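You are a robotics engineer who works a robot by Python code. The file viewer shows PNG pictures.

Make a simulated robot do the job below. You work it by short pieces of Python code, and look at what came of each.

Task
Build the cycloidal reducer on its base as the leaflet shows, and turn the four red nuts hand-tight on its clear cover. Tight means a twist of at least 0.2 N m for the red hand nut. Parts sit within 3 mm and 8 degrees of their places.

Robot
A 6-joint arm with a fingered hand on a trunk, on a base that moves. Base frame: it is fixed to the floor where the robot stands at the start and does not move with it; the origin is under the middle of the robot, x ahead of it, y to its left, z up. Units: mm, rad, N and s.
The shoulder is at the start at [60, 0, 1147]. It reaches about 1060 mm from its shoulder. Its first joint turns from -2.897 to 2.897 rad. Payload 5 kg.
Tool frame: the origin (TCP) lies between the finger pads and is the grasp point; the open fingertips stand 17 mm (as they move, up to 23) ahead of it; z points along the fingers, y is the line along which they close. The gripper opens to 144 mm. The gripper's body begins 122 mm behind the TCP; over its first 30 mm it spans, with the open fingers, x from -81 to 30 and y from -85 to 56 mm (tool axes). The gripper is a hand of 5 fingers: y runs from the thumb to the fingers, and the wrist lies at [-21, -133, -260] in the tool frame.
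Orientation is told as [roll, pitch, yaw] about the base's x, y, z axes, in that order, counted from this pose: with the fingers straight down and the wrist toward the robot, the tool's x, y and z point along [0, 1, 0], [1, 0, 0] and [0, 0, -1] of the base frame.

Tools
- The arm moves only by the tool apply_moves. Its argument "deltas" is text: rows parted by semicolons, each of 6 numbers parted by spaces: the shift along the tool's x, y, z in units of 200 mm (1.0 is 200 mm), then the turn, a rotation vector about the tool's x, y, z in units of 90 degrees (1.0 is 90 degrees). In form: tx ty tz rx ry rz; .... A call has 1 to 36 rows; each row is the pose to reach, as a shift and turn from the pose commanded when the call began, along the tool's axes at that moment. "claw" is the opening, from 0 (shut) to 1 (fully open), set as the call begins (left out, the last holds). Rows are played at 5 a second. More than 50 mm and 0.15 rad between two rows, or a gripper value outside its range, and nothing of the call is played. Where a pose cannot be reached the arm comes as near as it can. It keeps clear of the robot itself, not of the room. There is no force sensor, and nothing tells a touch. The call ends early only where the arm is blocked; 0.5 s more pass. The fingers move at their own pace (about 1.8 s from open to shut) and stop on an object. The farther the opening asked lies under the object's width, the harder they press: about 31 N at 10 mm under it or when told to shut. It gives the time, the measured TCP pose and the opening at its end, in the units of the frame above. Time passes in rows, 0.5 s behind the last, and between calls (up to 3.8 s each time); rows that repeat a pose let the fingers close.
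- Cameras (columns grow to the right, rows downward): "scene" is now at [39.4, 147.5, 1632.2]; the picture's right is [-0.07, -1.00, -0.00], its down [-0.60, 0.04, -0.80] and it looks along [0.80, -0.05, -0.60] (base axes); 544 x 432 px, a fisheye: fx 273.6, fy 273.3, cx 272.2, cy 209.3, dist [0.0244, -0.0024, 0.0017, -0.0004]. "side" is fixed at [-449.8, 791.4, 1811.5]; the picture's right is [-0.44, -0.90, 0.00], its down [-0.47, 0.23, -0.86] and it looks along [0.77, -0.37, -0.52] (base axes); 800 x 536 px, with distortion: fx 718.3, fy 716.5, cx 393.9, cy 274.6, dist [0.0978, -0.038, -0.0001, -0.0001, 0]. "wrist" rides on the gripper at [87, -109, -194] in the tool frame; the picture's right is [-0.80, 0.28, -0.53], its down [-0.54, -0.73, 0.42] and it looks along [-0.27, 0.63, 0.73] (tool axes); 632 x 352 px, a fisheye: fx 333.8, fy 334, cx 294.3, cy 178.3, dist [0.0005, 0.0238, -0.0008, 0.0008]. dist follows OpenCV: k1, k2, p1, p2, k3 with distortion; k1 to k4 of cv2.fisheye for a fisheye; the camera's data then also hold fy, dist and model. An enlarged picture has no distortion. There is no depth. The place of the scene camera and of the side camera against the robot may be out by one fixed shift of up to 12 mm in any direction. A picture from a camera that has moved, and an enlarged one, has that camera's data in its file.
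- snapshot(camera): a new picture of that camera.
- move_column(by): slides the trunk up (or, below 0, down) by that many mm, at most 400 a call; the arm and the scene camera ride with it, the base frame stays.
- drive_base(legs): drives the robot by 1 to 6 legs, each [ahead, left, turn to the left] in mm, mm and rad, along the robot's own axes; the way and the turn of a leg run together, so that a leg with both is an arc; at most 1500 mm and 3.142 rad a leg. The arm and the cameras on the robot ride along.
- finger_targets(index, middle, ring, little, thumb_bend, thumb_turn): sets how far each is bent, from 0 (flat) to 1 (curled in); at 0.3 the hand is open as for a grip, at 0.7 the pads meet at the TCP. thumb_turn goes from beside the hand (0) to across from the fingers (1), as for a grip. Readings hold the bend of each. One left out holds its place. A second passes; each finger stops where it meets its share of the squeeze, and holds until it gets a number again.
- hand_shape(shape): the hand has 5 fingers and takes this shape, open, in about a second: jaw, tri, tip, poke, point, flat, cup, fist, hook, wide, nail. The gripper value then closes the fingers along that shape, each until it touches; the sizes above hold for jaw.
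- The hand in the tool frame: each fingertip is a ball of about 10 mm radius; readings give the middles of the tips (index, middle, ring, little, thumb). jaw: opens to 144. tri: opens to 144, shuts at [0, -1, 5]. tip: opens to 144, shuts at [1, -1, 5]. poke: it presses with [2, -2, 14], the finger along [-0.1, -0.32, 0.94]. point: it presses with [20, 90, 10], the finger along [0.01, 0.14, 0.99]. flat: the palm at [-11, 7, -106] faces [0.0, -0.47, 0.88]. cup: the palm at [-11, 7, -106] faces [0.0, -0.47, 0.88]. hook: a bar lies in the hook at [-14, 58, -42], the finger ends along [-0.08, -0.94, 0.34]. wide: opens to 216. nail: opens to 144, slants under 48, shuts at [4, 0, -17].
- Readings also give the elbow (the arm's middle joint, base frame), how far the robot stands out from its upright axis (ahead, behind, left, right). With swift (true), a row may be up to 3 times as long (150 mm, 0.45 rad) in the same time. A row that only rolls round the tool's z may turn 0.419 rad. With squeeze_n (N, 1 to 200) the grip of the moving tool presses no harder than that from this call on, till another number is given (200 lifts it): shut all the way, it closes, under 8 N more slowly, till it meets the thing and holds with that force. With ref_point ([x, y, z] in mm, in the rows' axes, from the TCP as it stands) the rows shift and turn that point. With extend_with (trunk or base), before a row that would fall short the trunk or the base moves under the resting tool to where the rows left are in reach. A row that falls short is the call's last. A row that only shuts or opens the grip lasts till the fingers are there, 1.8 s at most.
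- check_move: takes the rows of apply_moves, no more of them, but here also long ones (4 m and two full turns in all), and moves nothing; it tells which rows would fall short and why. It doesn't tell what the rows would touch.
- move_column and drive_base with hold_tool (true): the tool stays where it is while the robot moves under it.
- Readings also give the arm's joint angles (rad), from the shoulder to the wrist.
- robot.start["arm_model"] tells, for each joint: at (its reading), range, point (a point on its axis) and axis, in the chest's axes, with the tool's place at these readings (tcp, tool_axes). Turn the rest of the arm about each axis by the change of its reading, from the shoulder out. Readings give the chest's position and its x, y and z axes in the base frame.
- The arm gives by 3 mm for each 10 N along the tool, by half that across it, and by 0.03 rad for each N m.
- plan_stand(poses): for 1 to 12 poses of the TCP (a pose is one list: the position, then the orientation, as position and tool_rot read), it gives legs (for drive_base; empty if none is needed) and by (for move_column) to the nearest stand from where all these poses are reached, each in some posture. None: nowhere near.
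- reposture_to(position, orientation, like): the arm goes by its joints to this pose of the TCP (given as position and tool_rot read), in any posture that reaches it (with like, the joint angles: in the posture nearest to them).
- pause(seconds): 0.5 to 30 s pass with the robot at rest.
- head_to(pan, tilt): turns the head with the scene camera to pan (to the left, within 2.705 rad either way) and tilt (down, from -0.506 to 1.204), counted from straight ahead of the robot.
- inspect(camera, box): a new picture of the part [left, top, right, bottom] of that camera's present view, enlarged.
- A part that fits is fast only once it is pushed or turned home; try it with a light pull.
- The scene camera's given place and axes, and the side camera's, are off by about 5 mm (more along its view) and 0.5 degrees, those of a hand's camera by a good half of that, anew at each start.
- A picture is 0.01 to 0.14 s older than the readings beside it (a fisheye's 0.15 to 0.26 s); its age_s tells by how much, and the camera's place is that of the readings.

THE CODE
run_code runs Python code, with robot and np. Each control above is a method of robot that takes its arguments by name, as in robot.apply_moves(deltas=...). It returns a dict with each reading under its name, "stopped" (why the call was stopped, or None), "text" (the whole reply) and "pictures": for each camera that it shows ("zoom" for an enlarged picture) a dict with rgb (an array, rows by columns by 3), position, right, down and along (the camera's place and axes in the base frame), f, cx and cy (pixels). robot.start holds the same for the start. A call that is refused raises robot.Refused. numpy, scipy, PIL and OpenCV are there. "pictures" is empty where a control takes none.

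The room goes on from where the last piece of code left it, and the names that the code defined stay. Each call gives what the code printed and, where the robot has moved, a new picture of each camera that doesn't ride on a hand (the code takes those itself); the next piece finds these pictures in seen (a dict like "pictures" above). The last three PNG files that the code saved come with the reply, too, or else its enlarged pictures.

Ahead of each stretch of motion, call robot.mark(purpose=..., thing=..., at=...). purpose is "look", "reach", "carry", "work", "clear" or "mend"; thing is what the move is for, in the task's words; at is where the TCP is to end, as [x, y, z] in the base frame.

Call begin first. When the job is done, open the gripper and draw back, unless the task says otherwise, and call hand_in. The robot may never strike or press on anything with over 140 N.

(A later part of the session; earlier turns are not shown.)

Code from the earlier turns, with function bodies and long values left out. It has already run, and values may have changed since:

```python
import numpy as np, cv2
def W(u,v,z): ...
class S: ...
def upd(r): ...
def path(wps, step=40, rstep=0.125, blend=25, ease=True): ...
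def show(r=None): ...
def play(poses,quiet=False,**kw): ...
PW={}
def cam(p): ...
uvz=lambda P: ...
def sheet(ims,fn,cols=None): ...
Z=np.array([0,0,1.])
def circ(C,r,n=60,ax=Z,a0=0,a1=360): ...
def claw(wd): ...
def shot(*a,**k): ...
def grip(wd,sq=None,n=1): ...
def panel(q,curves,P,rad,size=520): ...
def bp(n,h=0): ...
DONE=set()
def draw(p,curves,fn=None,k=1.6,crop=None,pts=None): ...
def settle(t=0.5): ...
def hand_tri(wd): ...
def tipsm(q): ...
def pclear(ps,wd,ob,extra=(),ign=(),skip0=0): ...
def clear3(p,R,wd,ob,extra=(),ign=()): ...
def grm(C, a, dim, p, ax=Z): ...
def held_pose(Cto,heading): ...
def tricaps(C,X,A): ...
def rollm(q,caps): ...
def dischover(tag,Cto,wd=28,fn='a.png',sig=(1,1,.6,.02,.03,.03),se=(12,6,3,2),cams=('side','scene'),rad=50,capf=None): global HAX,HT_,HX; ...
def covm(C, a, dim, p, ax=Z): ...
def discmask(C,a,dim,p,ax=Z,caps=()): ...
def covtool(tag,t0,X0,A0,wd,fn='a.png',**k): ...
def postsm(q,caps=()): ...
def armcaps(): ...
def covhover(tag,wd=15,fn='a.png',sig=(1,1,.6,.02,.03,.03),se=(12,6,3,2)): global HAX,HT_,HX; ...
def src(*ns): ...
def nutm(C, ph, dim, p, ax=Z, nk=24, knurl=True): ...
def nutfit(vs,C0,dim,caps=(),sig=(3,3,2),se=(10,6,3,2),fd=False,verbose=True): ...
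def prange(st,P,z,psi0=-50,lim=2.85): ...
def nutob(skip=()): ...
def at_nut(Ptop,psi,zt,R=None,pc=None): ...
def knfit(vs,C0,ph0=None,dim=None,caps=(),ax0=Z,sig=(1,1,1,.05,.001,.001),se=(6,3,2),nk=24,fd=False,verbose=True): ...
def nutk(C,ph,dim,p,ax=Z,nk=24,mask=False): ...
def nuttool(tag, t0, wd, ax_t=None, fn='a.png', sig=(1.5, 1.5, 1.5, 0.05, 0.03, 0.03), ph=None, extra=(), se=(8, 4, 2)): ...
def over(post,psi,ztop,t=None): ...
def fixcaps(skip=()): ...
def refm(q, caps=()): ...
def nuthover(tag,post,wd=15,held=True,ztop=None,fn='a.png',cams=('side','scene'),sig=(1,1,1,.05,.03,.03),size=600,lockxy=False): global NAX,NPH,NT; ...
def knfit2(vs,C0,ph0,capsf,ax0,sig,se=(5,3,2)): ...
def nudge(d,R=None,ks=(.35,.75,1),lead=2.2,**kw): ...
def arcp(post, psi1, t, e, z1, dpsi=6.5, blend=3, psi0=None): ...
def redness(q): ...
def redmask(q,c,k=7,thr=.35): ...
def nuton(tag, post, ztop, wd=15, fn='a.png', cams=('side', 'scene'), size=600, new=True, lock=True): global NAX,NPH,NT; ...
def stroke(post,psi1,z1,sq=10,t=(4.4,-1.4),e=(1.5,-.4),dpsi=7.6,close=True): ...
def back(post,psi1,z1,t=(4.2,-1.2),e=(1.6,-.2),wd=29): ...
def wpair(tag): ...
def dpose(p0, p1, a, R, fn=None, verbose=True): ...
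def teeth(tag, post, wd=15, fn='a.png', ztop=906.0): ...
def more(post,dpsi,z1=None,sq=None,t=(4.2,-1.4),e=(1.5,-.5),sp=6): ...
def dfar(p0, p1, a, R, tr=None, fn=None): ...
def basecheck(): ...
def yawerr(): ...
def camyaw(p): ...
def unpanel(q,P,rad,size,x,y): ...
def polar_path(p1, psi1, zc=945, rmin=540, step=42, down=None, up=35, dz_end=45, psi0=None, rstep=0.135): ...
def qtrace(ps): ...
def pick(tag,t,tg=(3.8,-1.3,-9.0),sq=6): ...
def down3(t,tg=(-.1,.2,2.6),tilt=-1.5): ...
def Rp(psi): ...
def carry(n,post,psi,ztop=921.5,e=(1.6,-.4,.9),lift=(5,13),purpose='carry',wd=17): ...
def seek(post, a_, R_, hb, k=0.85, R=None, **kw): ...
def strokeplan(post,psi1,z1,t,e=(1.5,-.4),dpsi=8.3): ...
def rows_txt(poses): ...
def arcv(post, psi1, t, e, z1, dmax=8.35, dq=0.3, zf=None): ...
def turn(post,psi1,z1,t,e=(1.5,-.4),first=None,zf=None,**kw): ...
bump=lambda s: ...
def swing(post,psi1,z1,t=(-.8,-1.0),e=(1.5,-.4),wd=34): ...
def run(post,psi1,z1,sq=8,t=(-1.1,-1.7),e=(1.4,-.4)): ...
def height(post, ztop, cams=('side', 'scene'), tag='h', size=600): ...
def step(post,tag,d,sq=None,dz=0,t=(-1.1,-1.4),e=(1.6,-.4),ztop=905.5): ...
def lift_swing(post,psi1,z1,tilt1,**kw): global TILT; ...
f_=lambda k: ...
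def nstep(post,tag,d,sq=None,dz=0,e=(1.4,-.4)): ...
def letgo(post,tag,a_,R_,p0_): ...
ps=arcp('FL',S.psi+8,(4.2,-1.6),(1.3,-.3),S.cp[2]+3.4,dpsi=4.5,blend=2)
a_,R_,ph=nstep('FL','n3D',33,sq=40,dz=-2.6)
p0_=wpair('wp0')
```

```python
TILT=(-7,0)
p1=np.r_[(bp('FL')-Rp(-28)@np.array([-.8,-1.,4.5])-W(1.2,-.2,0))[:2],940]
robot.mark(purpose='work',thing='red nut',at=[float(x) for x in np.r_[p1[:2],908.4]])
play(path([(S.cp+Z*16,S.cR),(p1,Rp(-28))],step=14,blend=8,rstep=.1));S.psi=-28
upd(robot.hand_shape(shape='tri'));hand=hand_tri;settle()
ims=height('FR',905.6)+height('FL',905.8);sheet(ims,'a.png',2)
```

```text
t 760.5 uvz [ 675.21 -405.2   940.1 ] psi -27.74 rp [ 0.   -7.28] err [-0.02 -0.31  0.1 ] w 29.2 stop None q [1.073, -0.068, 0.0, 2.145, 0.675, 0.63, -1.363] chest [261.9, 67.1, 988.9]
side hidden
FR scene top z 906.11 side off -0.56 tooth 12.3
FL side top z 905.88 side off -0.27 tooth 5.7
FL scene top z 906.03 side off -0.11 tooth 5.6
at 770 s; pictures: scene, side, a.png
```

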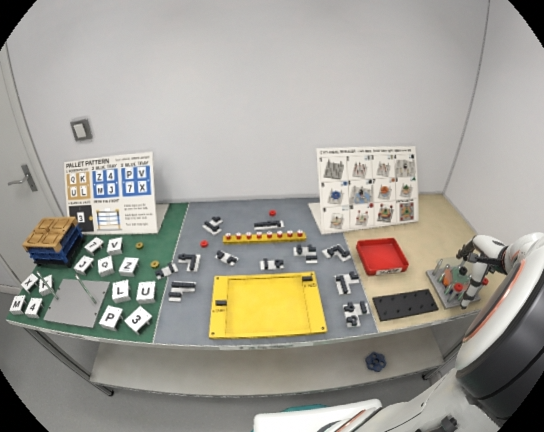

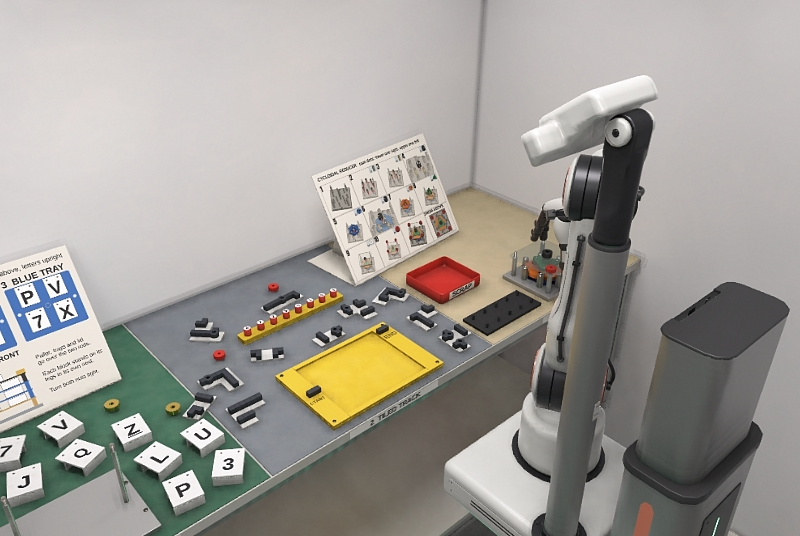

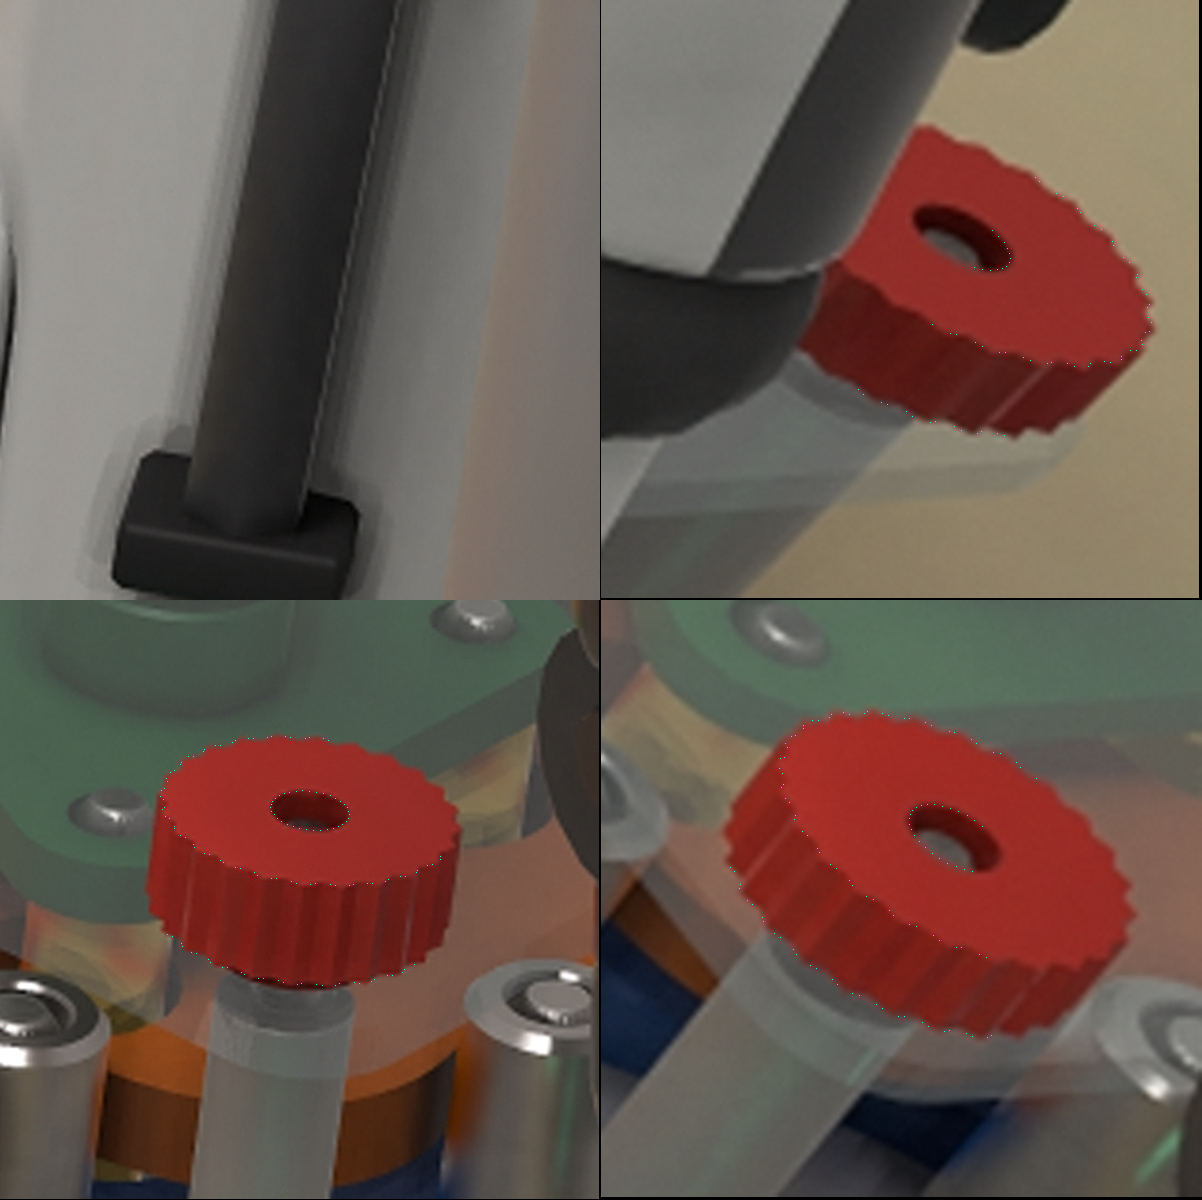

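```python
zs=[939,937,934,930,925,920,915.5,912,909.8,909.0]
play([(np.r_[S.cp[:2],z],S.cR) for z in zs],claw=claw(35),squeeze_n=200);settle();print(S.r['fingertips'],S.r['width'],yawerr())
a_,R_,C=nuton('n3F','FL',905.8,wd=35,fn='a.png')
print('balls',((np.array(S.r['fingertips'])@R_.T+a_)[[0,1,4],2]).round(1))
```

```text
t 774.1 uvz [ 676.5  -407.32  908.6 ] psi -27.74 rp [ 0.   -7.28] err [ 1.78 -2.01 -0.4 ] w 35.7 stop None q [1.073, -0.026, 0.0, 2.183, 0.803, 0.571, -1.475] chest [261.9, 67.1, 988.9]
[[12.1, 27.6, 5.6], [-13.6, 27.9, 5.2], [-35.8, -9.6, -78.7], [-52.7, -11.0, -87.9], [-0.3, -29.2, 3.5]] 36.4 4.6188148424749995
true [ 676.96 -405.23  909.42] true-cmd [ 1.64 -0.32  0.42 -0.94 -5.67  4.32] read-cmd [ 1.22 -2.31 -0.5 ] camread-cmd [1.55 0.22 0.31]
wzn3F med 0.45 inl 123/420; sizn3F med 0.73 inl 92/420; sczn3F med 0.41 inl 112/420
top z 905.83 top-stud [-0.05 -0.01] in tool [-0.93 -1.39  3.44] tooth 5.88 tooth-psi 3.63 psi true -27.76 tips [12.1, 27.6, 5.6] [-0.3, -29.2, 3.5]
balls [907.4 907.8 902.2]
at 775 s; pictures: scene, side, a.png
```

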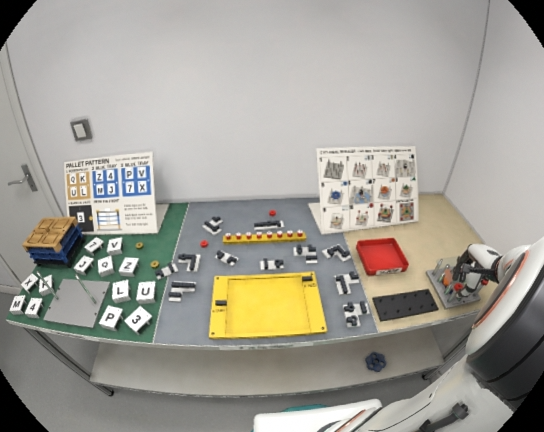

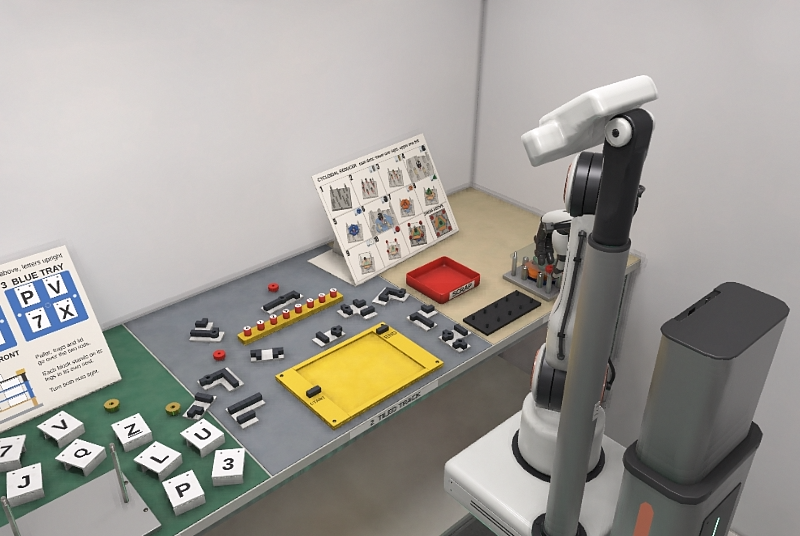

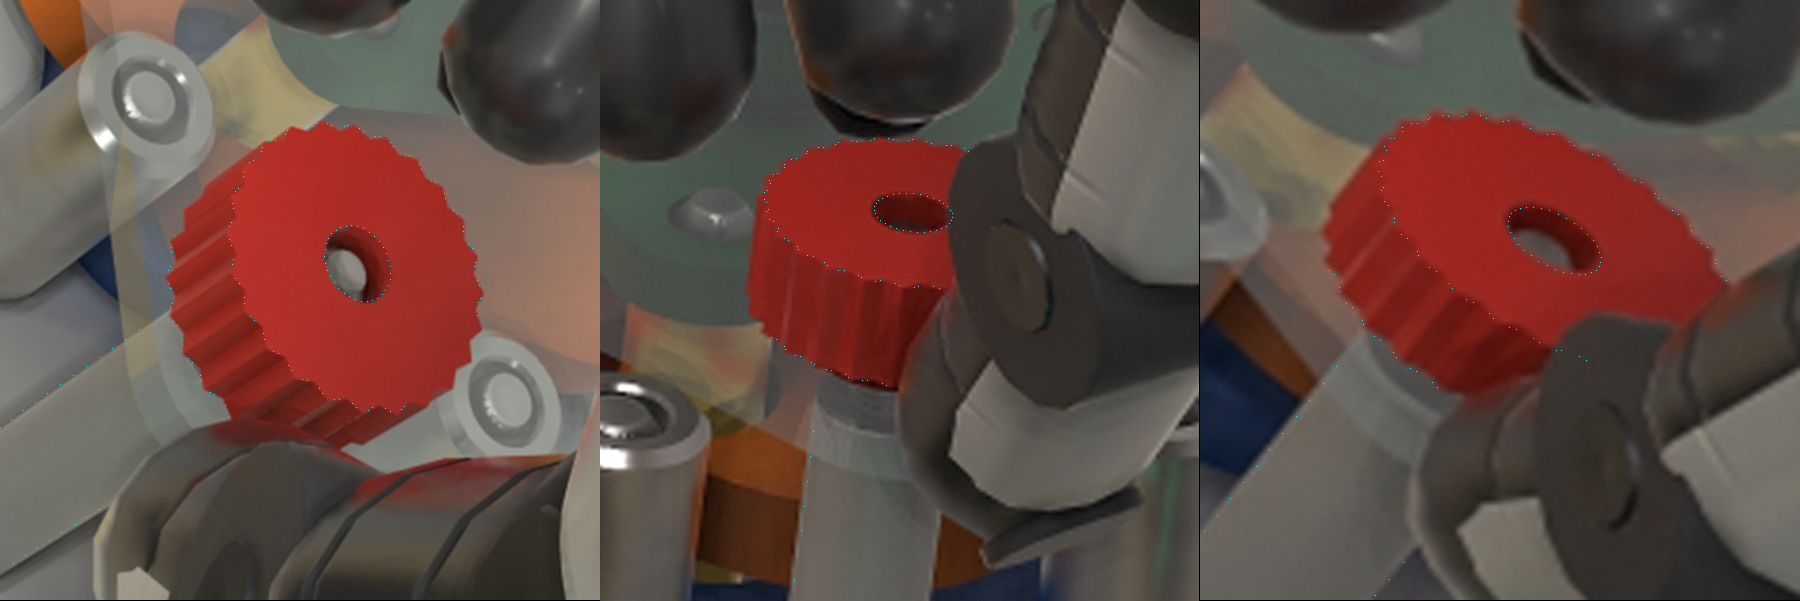

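```python
play([(S.cp-Z*.9,S.cR),(S.cp-Z*1.5,S.cR)],quiet=True);grip(0,14);print(S.r['fingertips'][1],'yaw',yawerr())
def tstep(post,tag,d,sq=None,dz=0,t=(-1.1,-.8),e=(1.4,-.3)):
    ps=([(S.cp,S.cR)] if sq else [])+arcp(post,S.psi-d,t,e,S.cp[2]+dz,dpsi=4.5)
    robot.mark(purpose='work',thing='red nut',at=[float(x) for x in ps[-1][0]])
    play(ps,quiet=True,**({} if sq is None else dict(claw=0,squeeze_n=sq)));S.psi-=d;settle()
    a,R,ph=teeth(tag,post,wd=13,ztop=905.8,fn=None);print('   read yaw lag %.1f'%yawerr(),'z err %.1f'%(S.p[2]-S.cp[2]),S.r['fingertips'][1],'balls',((np.array(S.r['fingertips'])@R.T+a)[[0,1,4],2]).round(1));return a,R,ph
a_,R_,ph=tstep('FL','n3G',14,sq=28);teeth.im.save('a.png');basecheck();p0_=wpair('wp0')
```

```text
t 776.8 uvz [ 675.4  -404.53  907.6 ] psi -27.74 rp [ 0.   -7.28] err [-0.02  0.39  0.1 ] w 18.1 stop None q [1.075, -0.026, 0.0, 2.185, 0.808, 0.569, -1.482] chest [261.9, 67.1, 988.9]
[12.6, 15.1, 6.2] [0.3, -23.1, 3.5]
[-13.1, 16.6, 5.1] yaw 4.6188148424749995
n3G psi -42.0 tooth 6.09 tooth-psi 2.84 in tool [-1.7 -0.5  2.5] true-cmd [1.3 0.3 0.7] yaw err 4.2 w 13.6 [13.1, 12.7, 5.1] [-1.1, -21.2, 2.6] 0.69 [0.63, 1.0]
   read yaw lag 4.8 z err 1.9 [-12.9, 14.4, 4.4] balls [904.8 905.7 902.9]
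base moved [ 0.47 -1.  ] deg 0.80
at 779 s; pictures: scene, side, a.png
```

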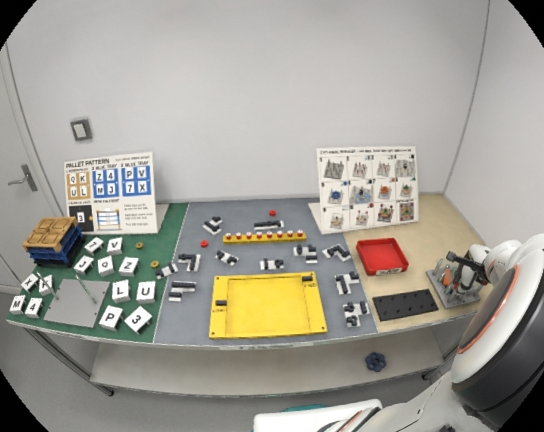

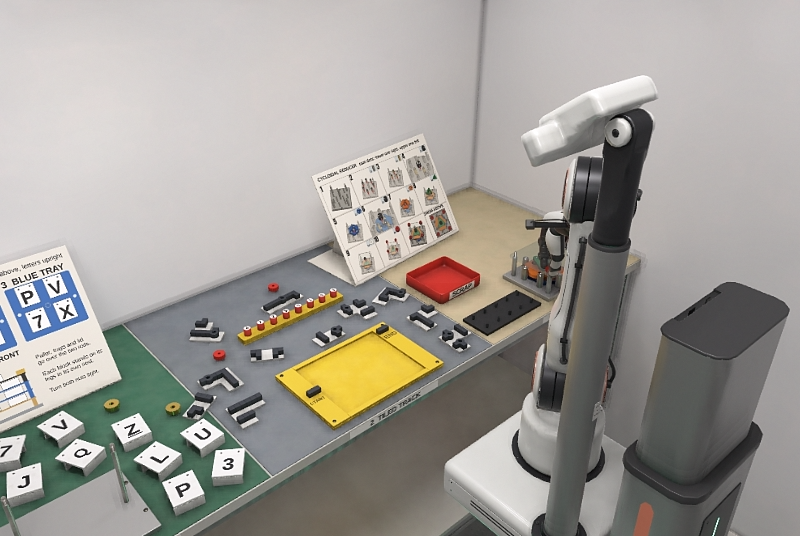

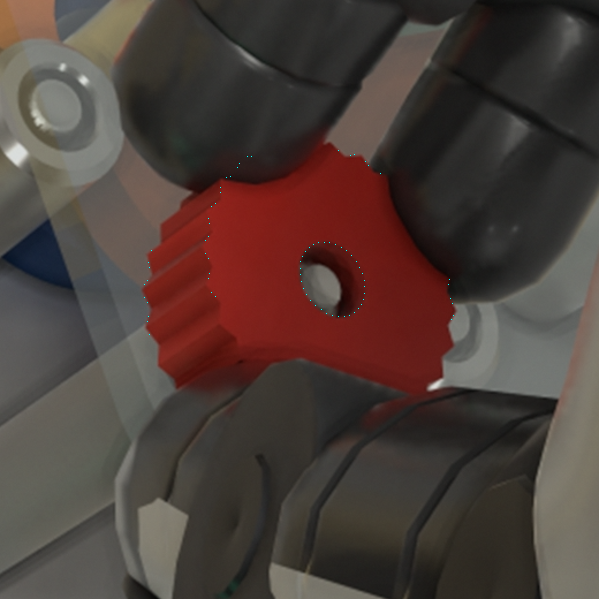

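```python
a_,R_,ph=tstep('FL','n3H',7);teeth.im.save('a.png');p0_=wpair('wp0')
q=cam(shot('sibc','side',bp('shaft',30),130));draw(q,refm(q),'b.png',1.3)
```

```text
n3H psi -49.0 tooth 5.34 tooth-psi 8.80 in tool [-2.6  0.   2.8] true-cmd [1.7 1.2 1.1] yaw err 9.5 w 13.6 [12.1, 11.5, 4.9] [-1.1, -21.2, 2.6] 0.7 [0.63, 1.0]
   read yaw lag 8.5 z err 1.9 [-12.9, 14.4, 4.4] balls [905.2 906.  903.4]
at 780 s; pictures: scene, side, a.png, b.png
```

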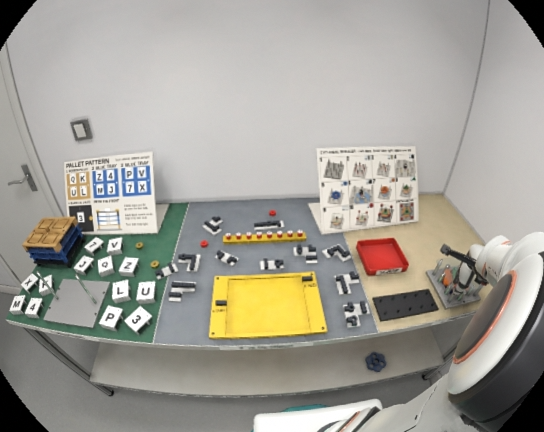

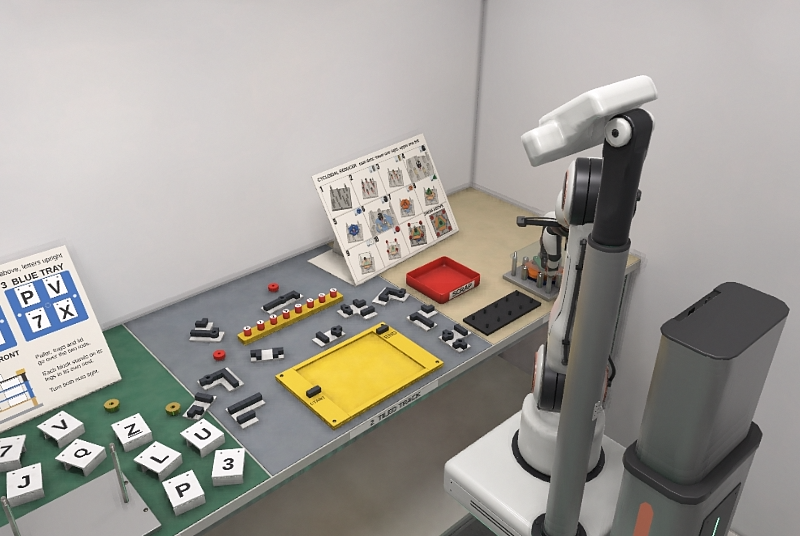

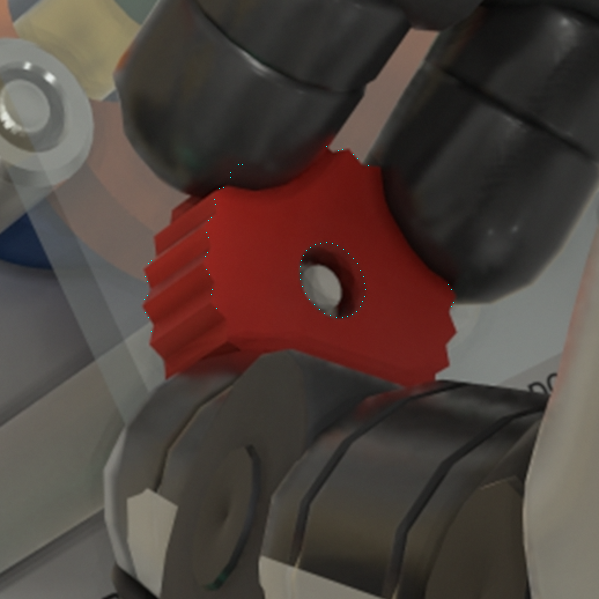

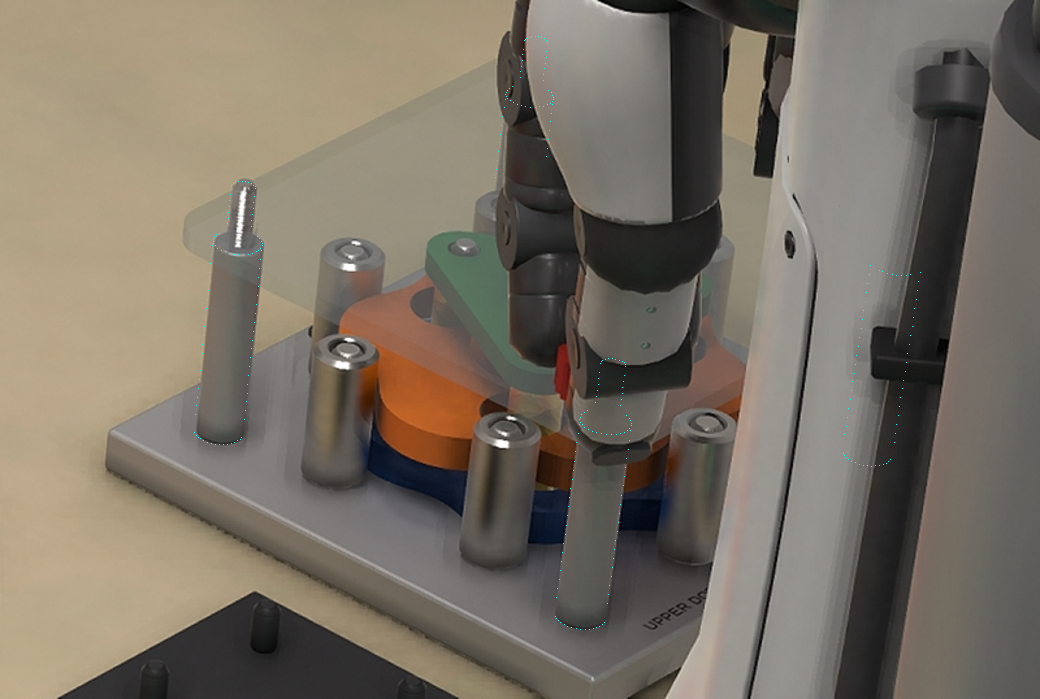

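```python
def tstep(post,tag,d,sq=None,dz=0,t=(-1.1,-.8),e=(1.4,-.3),dpsi=4.5,ztop=905.8):
    ps=([(S.cp,S.cR)] if sq else [])+arcp(post,S.psi-d,t,e,S.cp[2]+dz,dpsi=dpsi)
    robot.mark(purpose='work',thing='red nut',at=[float(x) for x in ps[-1][0]])
    play(ps,quiet=True,**({} if sq is None else dict(claw=0,squeeze_n=sq)));S.psi-=d;y0=yawerr();f0=S.r['fingertips'];settle()
    a,R,ph=teeth(tag,post,wd=13,ztop=ztop,fn=None);print('   read yaw lag at once %.1f, later %.1f'%(y0,yawerr()),'z err %.1f'%(S.p[2]-S.cp[2]),f0[4],S.r['fingertips'][1],'balls',((np.array(S.r['fingertips'])@R.T+a)[[0,1,4],2]).round(1));return a,R,ph
a_,R_,ph=tstep('FL','n3I',11,sq=40,dz=-.5,dpsi=6);teeth.im.save('a.png');p0_=wpair('wp0')
```

```text
n3I psi -60.0 tooth 4.44 tooth-psi 3.61 in tool [-2.6  0.1  1.8] true-cmd [2.1 1.5 0.4] yaw err 14.4 w 13.2 [12.7, 9.9, 4.0] [-2.8, -19.8, 4.0] 0.7 [0.63, 1.0]
   read yaw lag at once 11.1, later 14.9 z err 0.0 [-2.8, -19.8, 4.0] [-13.8, 14.7, 5.3] balls [904.6 903.9 901.1]
at 782 s; pictures: scene, side, a.png
```

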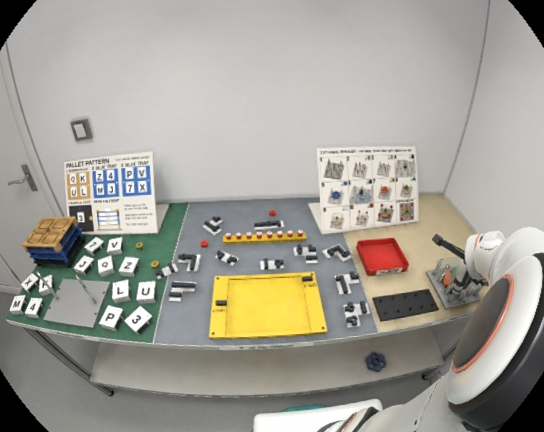

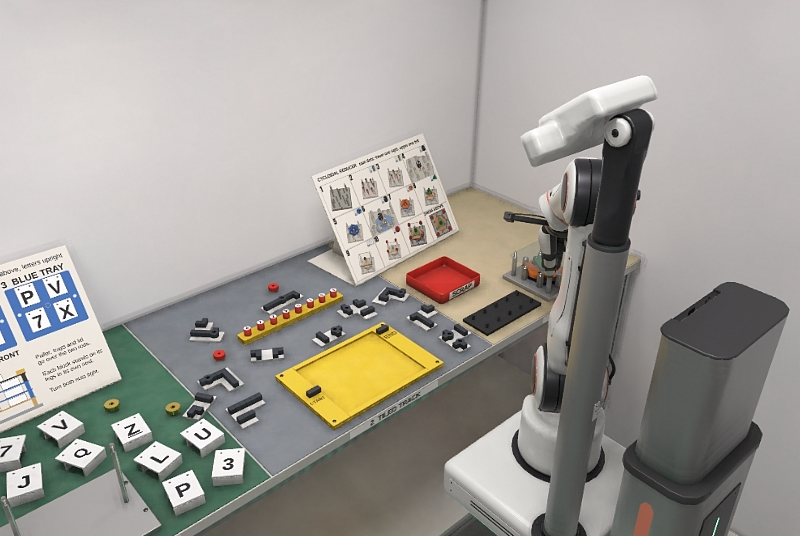

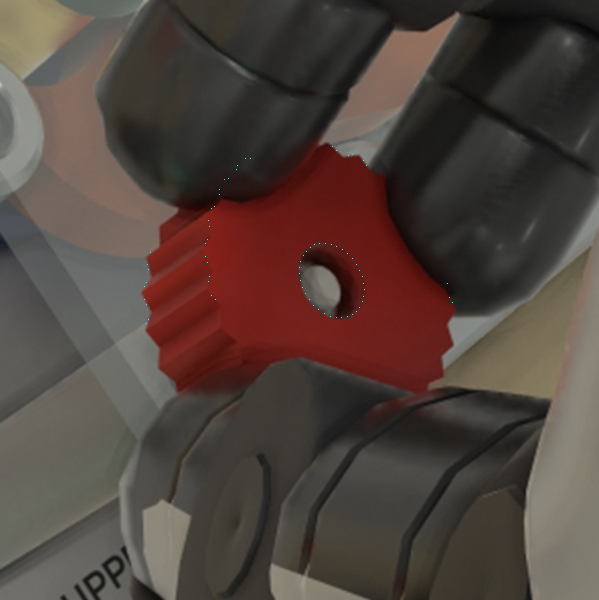

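```python
def letgo(post,tag,a_,R_,p0_,wd=35):
    y0=yawerr();c0=camyaw(p0_)
    robot.mark(purpose='clear',thing='red nut',at=[float(x) for x in S.cp+Z*30])
    grip(wd,200);p1_=wpair('wp1');print('read yaw lag before/after %.1f %.1f'%(y0,yawerr()),'camera %.1f %.1f'%(c0,camyaw(p1_)))
    x=dpose(p0_,p1_,a_,R_,None);F=-x[:3]*[1,1,0]/.15;off=(bp(post)-a_)/1000;tl=np.cross(off,F)[2]
    print('twist by the flow %.2f N m, of which side force %.2f'%(-x[5]/30,tl))
    a2,R2,ph=teeth(tag,post,wd=wd,ztop=905.8)
letgo('FL','n3J',a_,R_,p0_)
```

```text
t 783.6 uvz [ 676.6  -407.34  907.9 ] psi -59.82 rp [-0.06 -6.82] err [ 1.37 -1.59  0.9 ] w 36.7 stop None q [0.845, -0.099, 0.0, 2.262, -0.648, 0.307, 0.627] chest [262.2, 67.2, 989.7]
[12.8, 26.7, 6.1] [-0.3, -28.3, 3.5]
read yaw lag before/after 14.9 3.0 camera 14.2 1.7
n 59 med res 0.55 shift uvz [-1.03 -2.25 -0.13] turn uvz mrad [  0.53  -1.54 -12.36] sd [0.04 0.08 0.09 0.83 0.41 0.26]
twist by the flow 0.41 N m, of which side force -0.02
n3J psi -60.0 tooth 4.92 tooth-psi 4.82 in tool [-0.9 -0.8  2. ] true-cmd [ 1.1 -0.6  0.5] yaw err 1.7 w 36.7 [12.8, 26.7, 6.1] [-0.3, -28.3, 3.5] 0.6 [0.59, 1.0]
at 784 s; pictures: scene, side, a.png
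```

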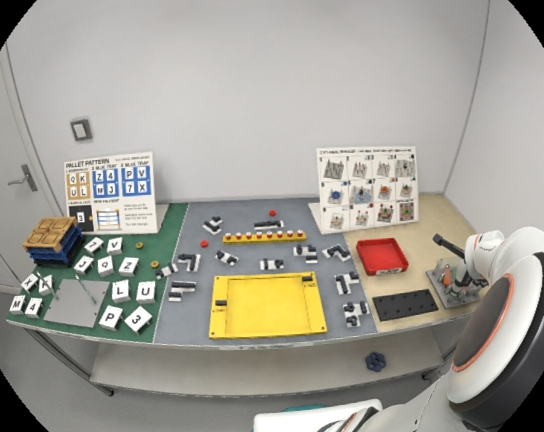

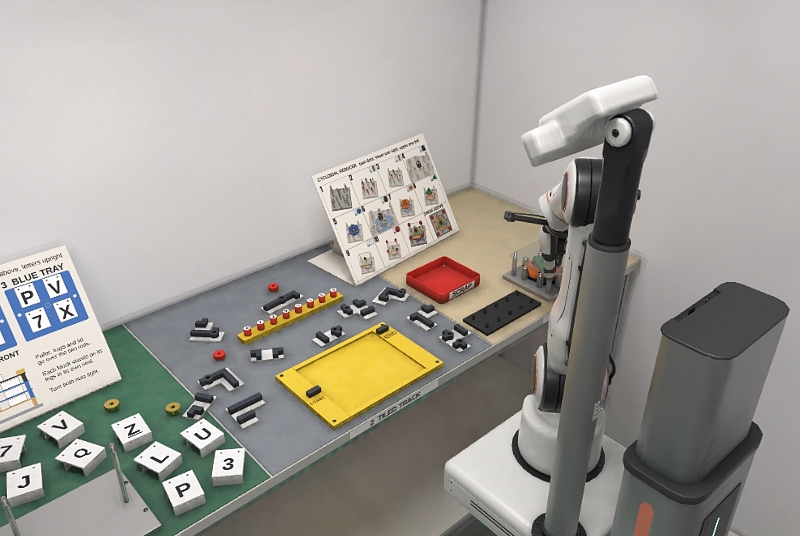

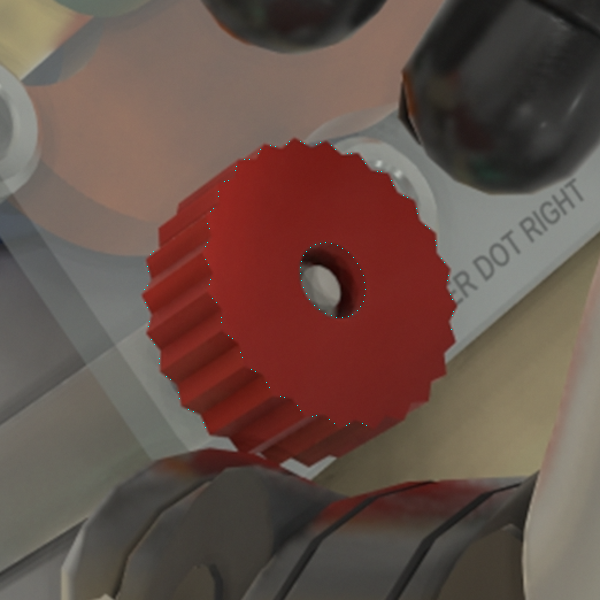

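```python
DONE.add('FLnut')
def goto_nut(n,psi,tag,up=38):
    global TILT
    TILT=(-2.3,0);p1,R1=at_nut(PW[n],psi,22,R=Rp(psi),pc=(-.1,.3));p1=p1-W(1.,-.2,.3)
    ps=polar_path(p1,psi,zc=955,up=up,dz_end=40,step=42,rmin=520);T=qtrace(ps);t_=robot.check_move(deltas=rows_txt(ps[:36]))['text'].split('\n')[0]
    c=pclear(ps,35,nutob([n]),ign=['bench'],skip0=2);c2=clear3(p1-Z*18,R1,35,nutob([n]),ign=['bench']);print(len(ps),c,c2,t_,'dq %.2f'%T[:,8].max(),T[-1].round(2));print([uvz(p).round(0).tolist() for p,_ in ps[:3]])
    if not(t_.startswith('every row') and c[0]>5 and T[:,8].max()<.4): return None
    robot.mark(purpose='reach',thing='red nut',at=[float(x) for x in p1-Z*18])
    play(ps);S.psi=psi;settle()
    t,axt=nuttool(tag,(-.1,.3,22),35,sig=(2,2,2,.05,.003,.003),fn=None);i0=nuttool.im
    qs=[cam(shot(c[:2]+tag,c,PW[n]+Z*8,50 if c=='scene' else 72)) for c in('side','scene')]
    sheet([i0.resize((600,600))]+[panel(q,[circ(PW[n],12.6,48)]+[tipsm(q)[k] for k in(0,1,4)],PW[n]+Z*8,46,600) for q in qs],'a.png');return t
t=goto_nut('N2',30,'n2a')
```

```text
24 (np.float64(27.1), 't2e', 3, 23, array([990., 339., 856.])) (np.float64(21.3), 't2e', 3) every row is in reach dq 0.18 [-0.43  0.56  0.    1.5   0.03  0.46 -0.33  0.    0.02]
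[[676.0, -405.0, 924.0], [686.0, -393.0, 944.0], [709.0, -363.0, 951.0]]
t 789.4 uvz [989.99 339.43 856.9 ] psi 29.96 rp [-0.06 -2.29] err [-0.19  0.19  0.73] w 36.8 stop None q [-0.426, 0.553, 0.0, 1.504, 0.026, 0.466, -0.323] chest [262.3, 68.9, 991.3]
wn2a med 0.09 inl 150/420
nut top in tool [-1.64  2.95 21.63] axis in tool (deg) [0.03 2.28] tooth - psi 10.61 top [994.4  340.59 835.16]
at 790 s; pictures: scene, side, a.png
```

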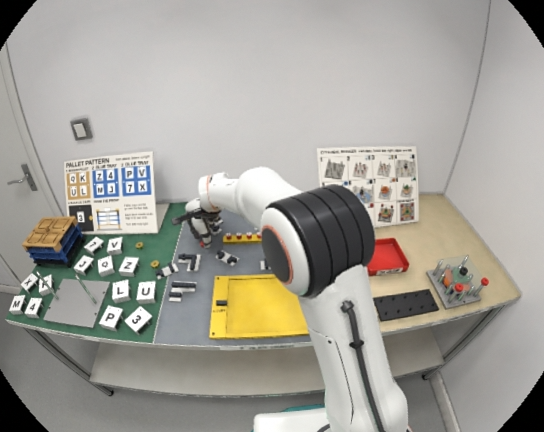

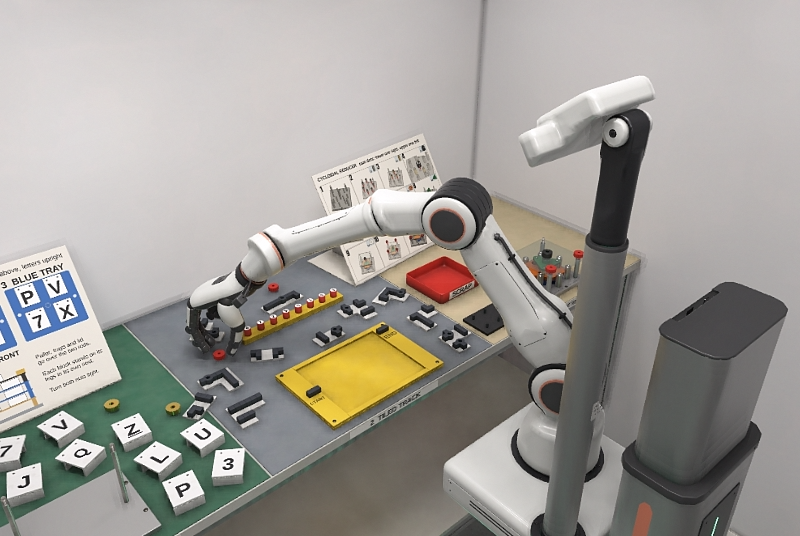

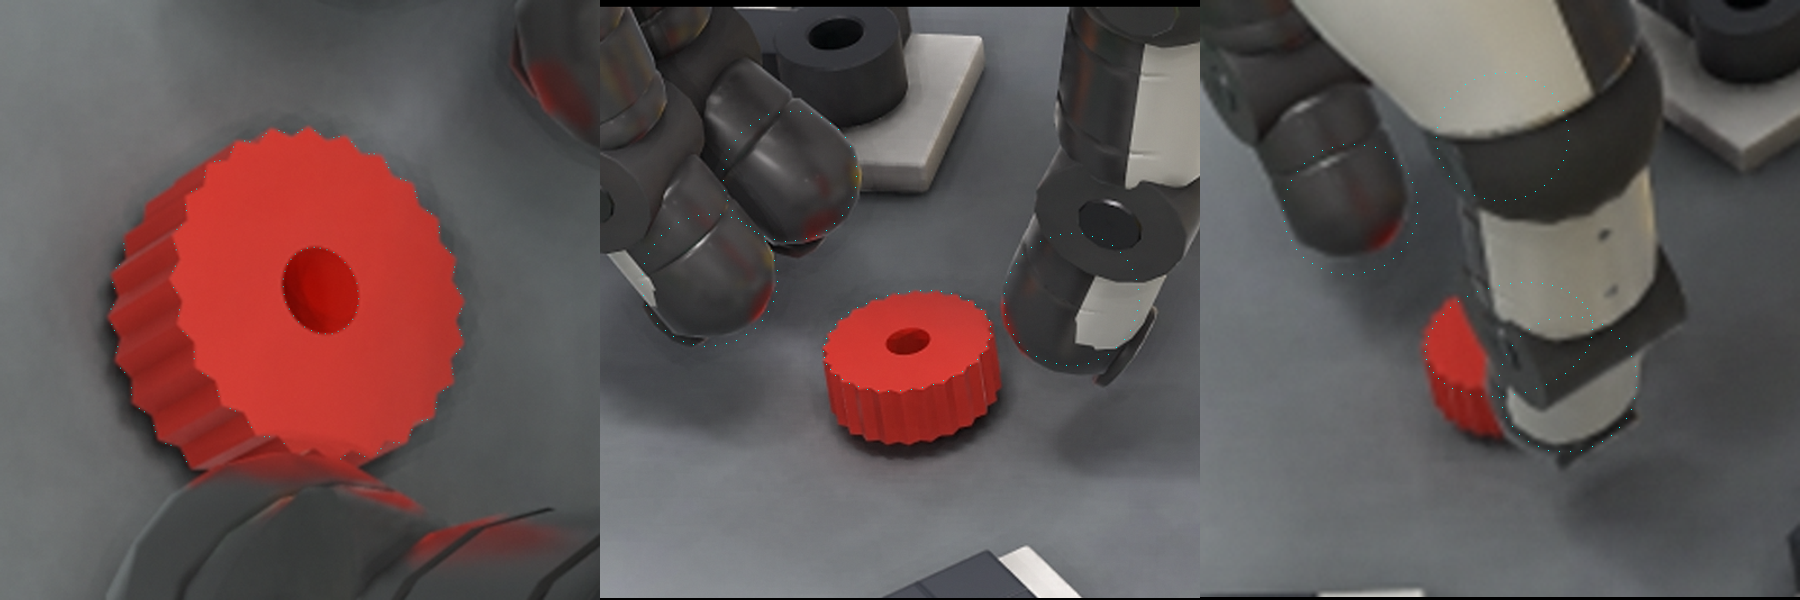

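```python
basecheck();ims=height('FR',905.8)+height('FL',905.8);sheet(ims,'b.png',2)
def pick3(n,tag,t):
    down3(t,tg=(-.4,-.3,2.4),tilt=-2.3)
    t1,ax1=nuttool(tag+'b',(-.4,-.3,3.8),35,sig=(1.5,1.5,1.5,.05,.003,.003),fn=None);i0=nuttool.im.resize((600,600));print('z err',S.p[2]-S.cp[2])
    if abs(t1[0]+.4)>2 or abs(t1[1]+.3)>2.2 or t1[2]>4.7: i0.save('a.png');return t1,ax1,False
    grip(0,6);t2,ax2=nuttool(tag+'c',t1,17,sig=(1.5,1.5,1.5,.05,.03,.03),fn=None);print(S.r['fingertips'],S.r['width'])
    q=cam(shot('si'+tag+'c','side',PW[n],60))
    sheet([i0,nuttool.im.resize((600,600)),panel(q,[tipsm(q)[k] for k in(0,1,4)],PW[n],36,600)],'a.png');return t2,ax2,True
t,axt,ok=pick3('N2','n2',t);print(ok)
```

```text
base moved [ 0.08 -0.28] deg -0.19
FR side top z 905.77 side off -0.09 tooth 12.2
FR scene top z 906.10 side off -0.30 tooth 12.2
FL side top z 905.81 side off -0.07 tooth 4.9
FL scene top z 906.36 side off -0.44 tooth 4.8
t 791.4 uvz [993.99 339.27 838.1 ] psi 29.90 rp [ 0.   -2.12] err [-0.   -0.89  1.01] w 35.5 stop None q [-0.424, 0.586, 0.0, 1.501, 0.049, 0.436, -0.332] chest [262.1, 68.8, 991.4]
wn2b med 0.09 inl 154/420
nut top in tool [-0.01  0.22  4.07] axis in tool (deg) [0.02 2.11] tooth - psi 10.68 top [995.17 340.89 835.53]
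z err 1.213068260368118
t 793.4 uvz [993.87 339.2  837.9 ] psi 30.02 rp [ 0.06 -2.01] err [-0.1  -0.99  0.81] w 16.1 stop None q [-0.424, 0.586, 0.0, 1.501, 0.047, 0.44, -0.332] chest [262.1, 68.7, 991.3]
[12.1, 17.5, 5.9] [-0.1, -20.6, 3.8]
wn2c med 0.08 inl 102/420
nut top in tool [0.1  1.26 3.58] axis in tool (deg) [1.05 2.44] tooth - psi 9.40 top [996.13 341.85 836.28]
[[12.1, 17.5, 5.9], [-12.9, 17.4, 5.9], [-34.2, -9.3, -85.1], [-51.1, -10.9, -93.6], [-0.1, -20.6, 3.8]] 16.1
True
at 793 s; pictures: scene, side, b.png, a.png
```

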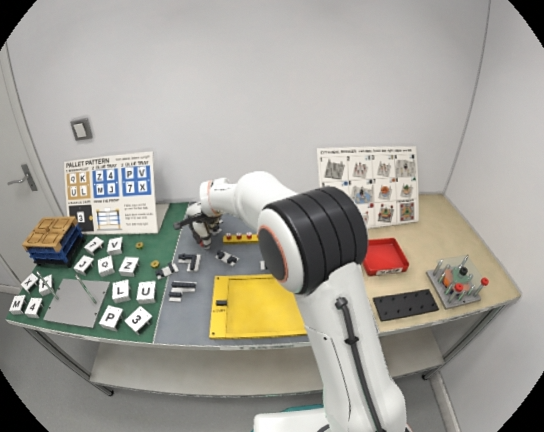

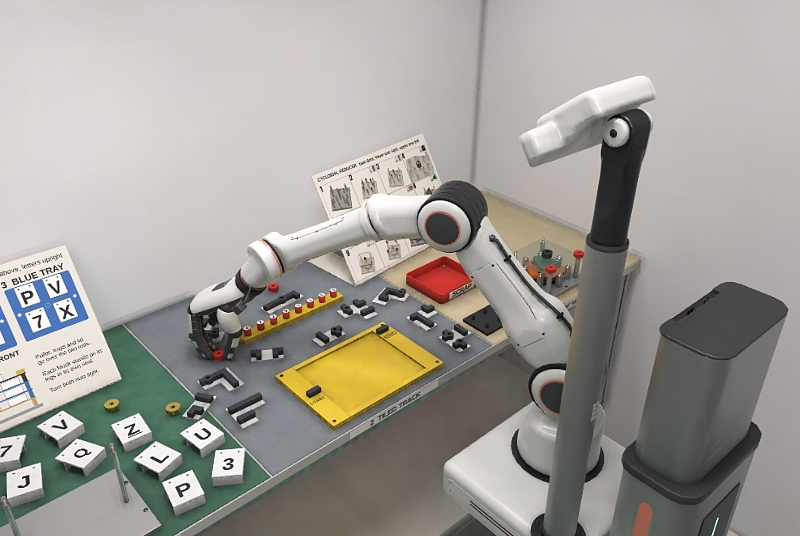

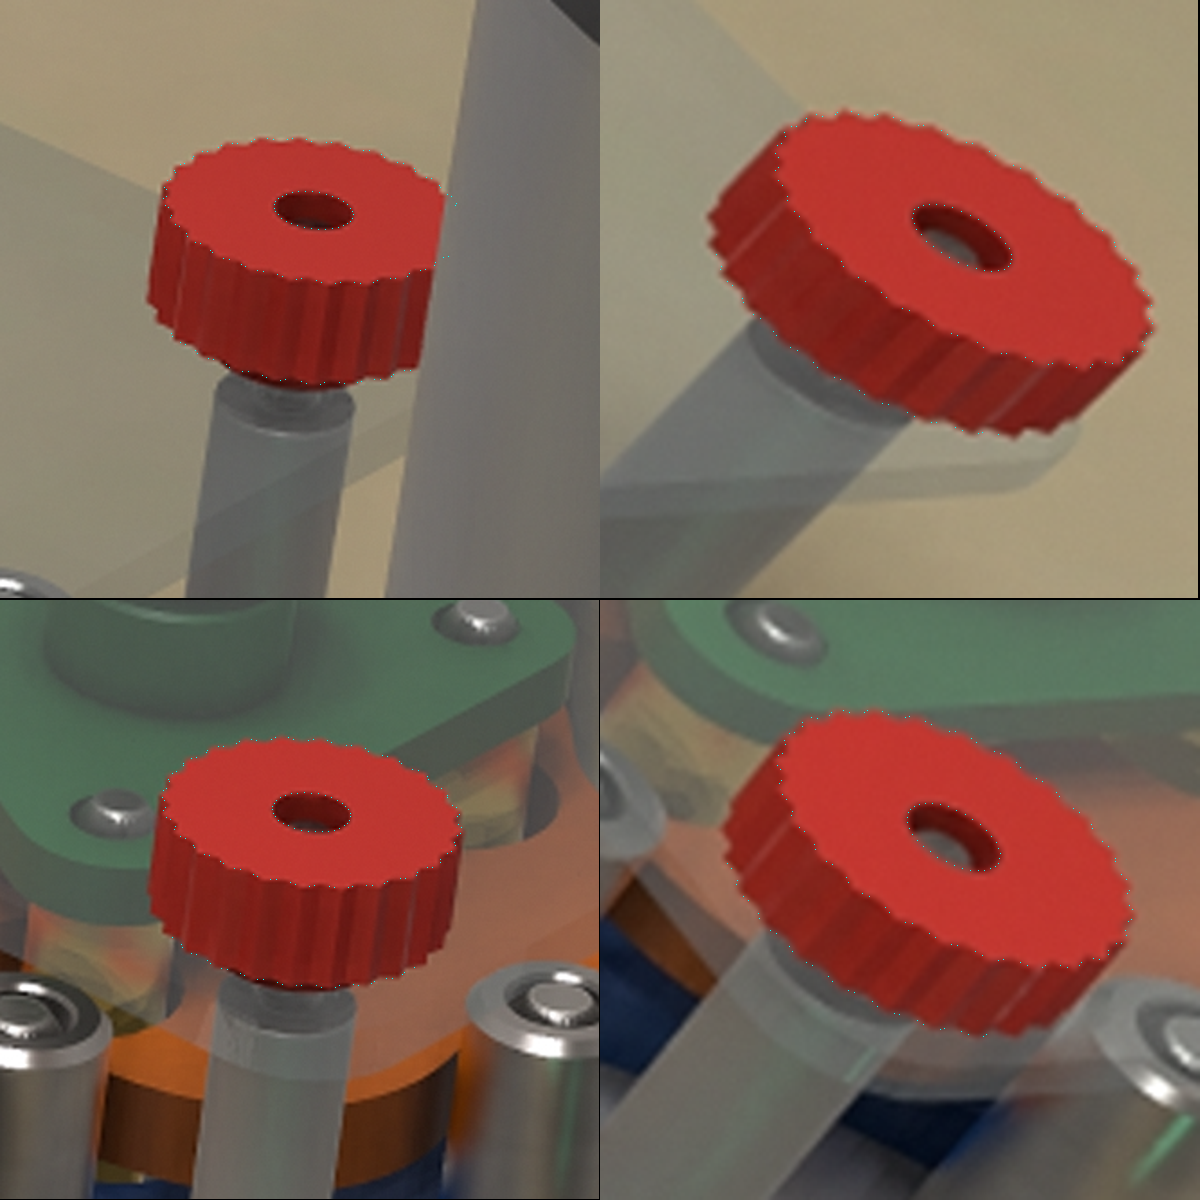

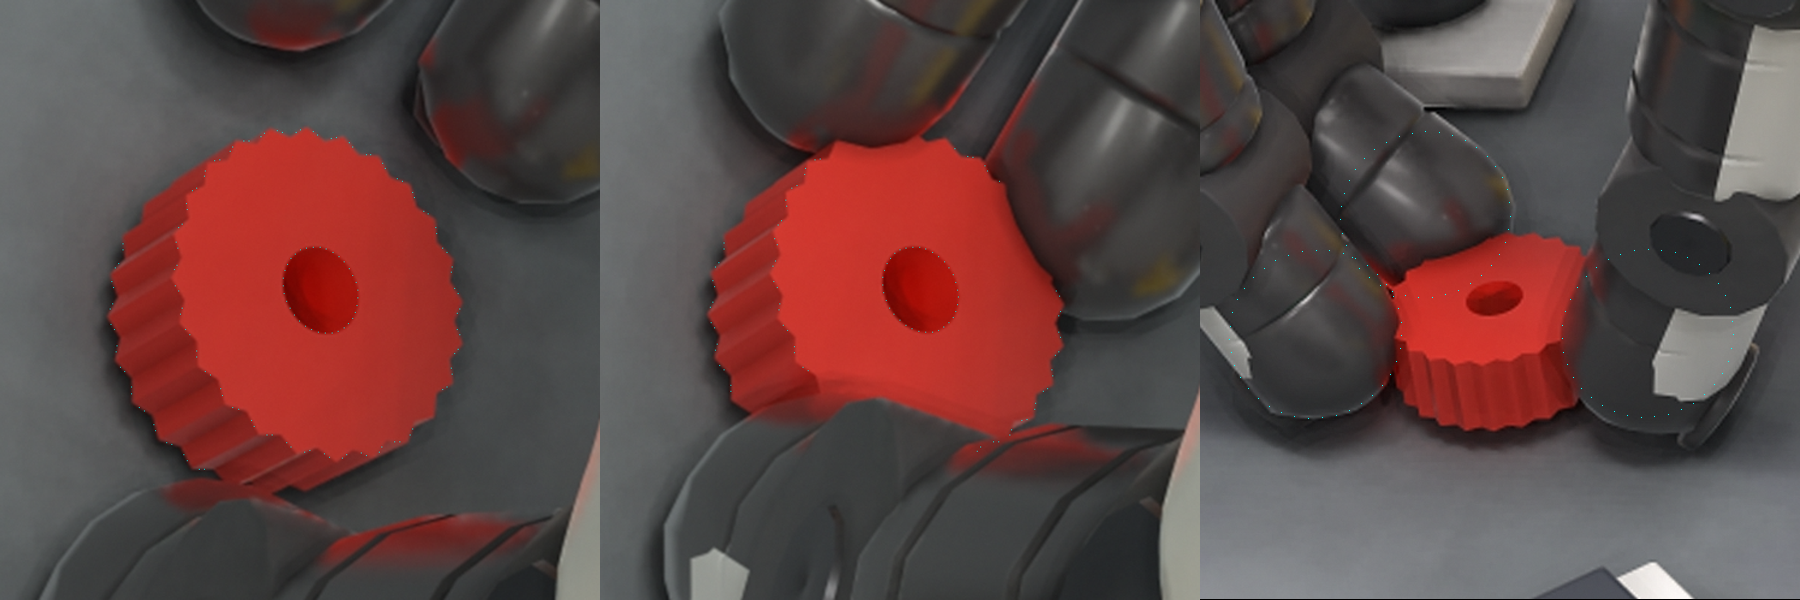

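```python
def lift_check(n,tag,t,axt):
    robot.mark(purpose='carry',thing='red nut',at=[float(x) for x in S.cp+Z*10])
    play([(S.cp+Z*k,S.cR) for k in (3,7,10)]);t1,ax1=nuttool(tag,t,16,ax_t=axt,sig=(1.5,1.5,1.5,.05,.05,.05),fn='b.png');print(S.r['fingertips'],S.r['width'])
    return t1,ax1,(t1[2]<4.9 and np.hypot(*ax1[:2])<np.radians(5.5) and S.r['width']>10)
t1,ax1,ok=lift_check('N2','n2d',t,axt)
if ok:
    NT,NAX=t1.copy(),ax1.copy();TILT=(-1.8,0)
    if carry('N2','BL',62,lift=(),e=(1.3,-.3,.6)):
        print(S.r['fingertips'],S.r['width']);a_,R_,C,A=nuthover('n2e','BL',wd=17)
```

```text
t 794.3 uvz [993.56 338.46 846.  ] psi 29.96 rp [-0.06 -2.06] err [-0.2  -1.79 -1.09] w 16.8 stop None q [-0.424, 0.576, 0.0, 1.497, 0.038, 0.452, -0.33] chest [262.4, 69.0, 991.3]
wn2d med 0.10 inl 93/420
nut top in tool [-0.09  1.27  3.55] axis in tool (deg) [-0.9   2.01] tooth - psi 9.75 top [996.1  339.94 844.34]
[[12.1, 17.5, 5.9], [-12.9, 17.4, 5.9], [-35.5, -7.2, -92.7], [-52.1, -7.3, -99.8], [-0.1, -20.6, 3.8]] 16.8
25 (np.float64(12.8), 'cover', 19, 24, array([ 786., -406.,  924.])) every row is in reach max dq 0.16 q end [ 0.93  0.74  0.    1.04 -0.08  2.05 -2.73]
t 800.3 uvz [ 785.81 -407.46  924.  ] psi 61.82 rp [ 0.   -1.78] err [ 0.24 -1.37 -0.41] w 15.2 stop None q [0.93, 0.73, 0.0, 1.051, -0.08, 2.049, -2.726] chest [262.1, 67.7, 989.2]
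[[12.5, 17.9, 6.4], [-12.0, 16.8, 4.7], [-36.5, -5.9, -92.9], [-52.1, -7.3, -99.8], [0.0, -21.6, 5.2]] 15.2
true [ 786.75 -406.66  924.56] true-cmd [ 0.81 -0.58  0.16  1.82  0.88 -3.82] read-cmd [-0.06 -1.51 -0.21] camread-cmd [ 0.43 -2.93  0.53]
wzn2e med 0.43 inl 80/420; sizn2e med 0.51 inl 84/420; sczn2e med 0.33 inl 98/420
top z 920.28 top-stud [-0.27 -0.26] bottom-stud [ 0.27 -0.01] tilt [-2.2 -1. ] in tool [-0.05  1.31  4.33] tooth 9.20 tooth-psi 7.42 psi true 61.78
at 801 s; pictures: scene, side, b.png, a.png
```

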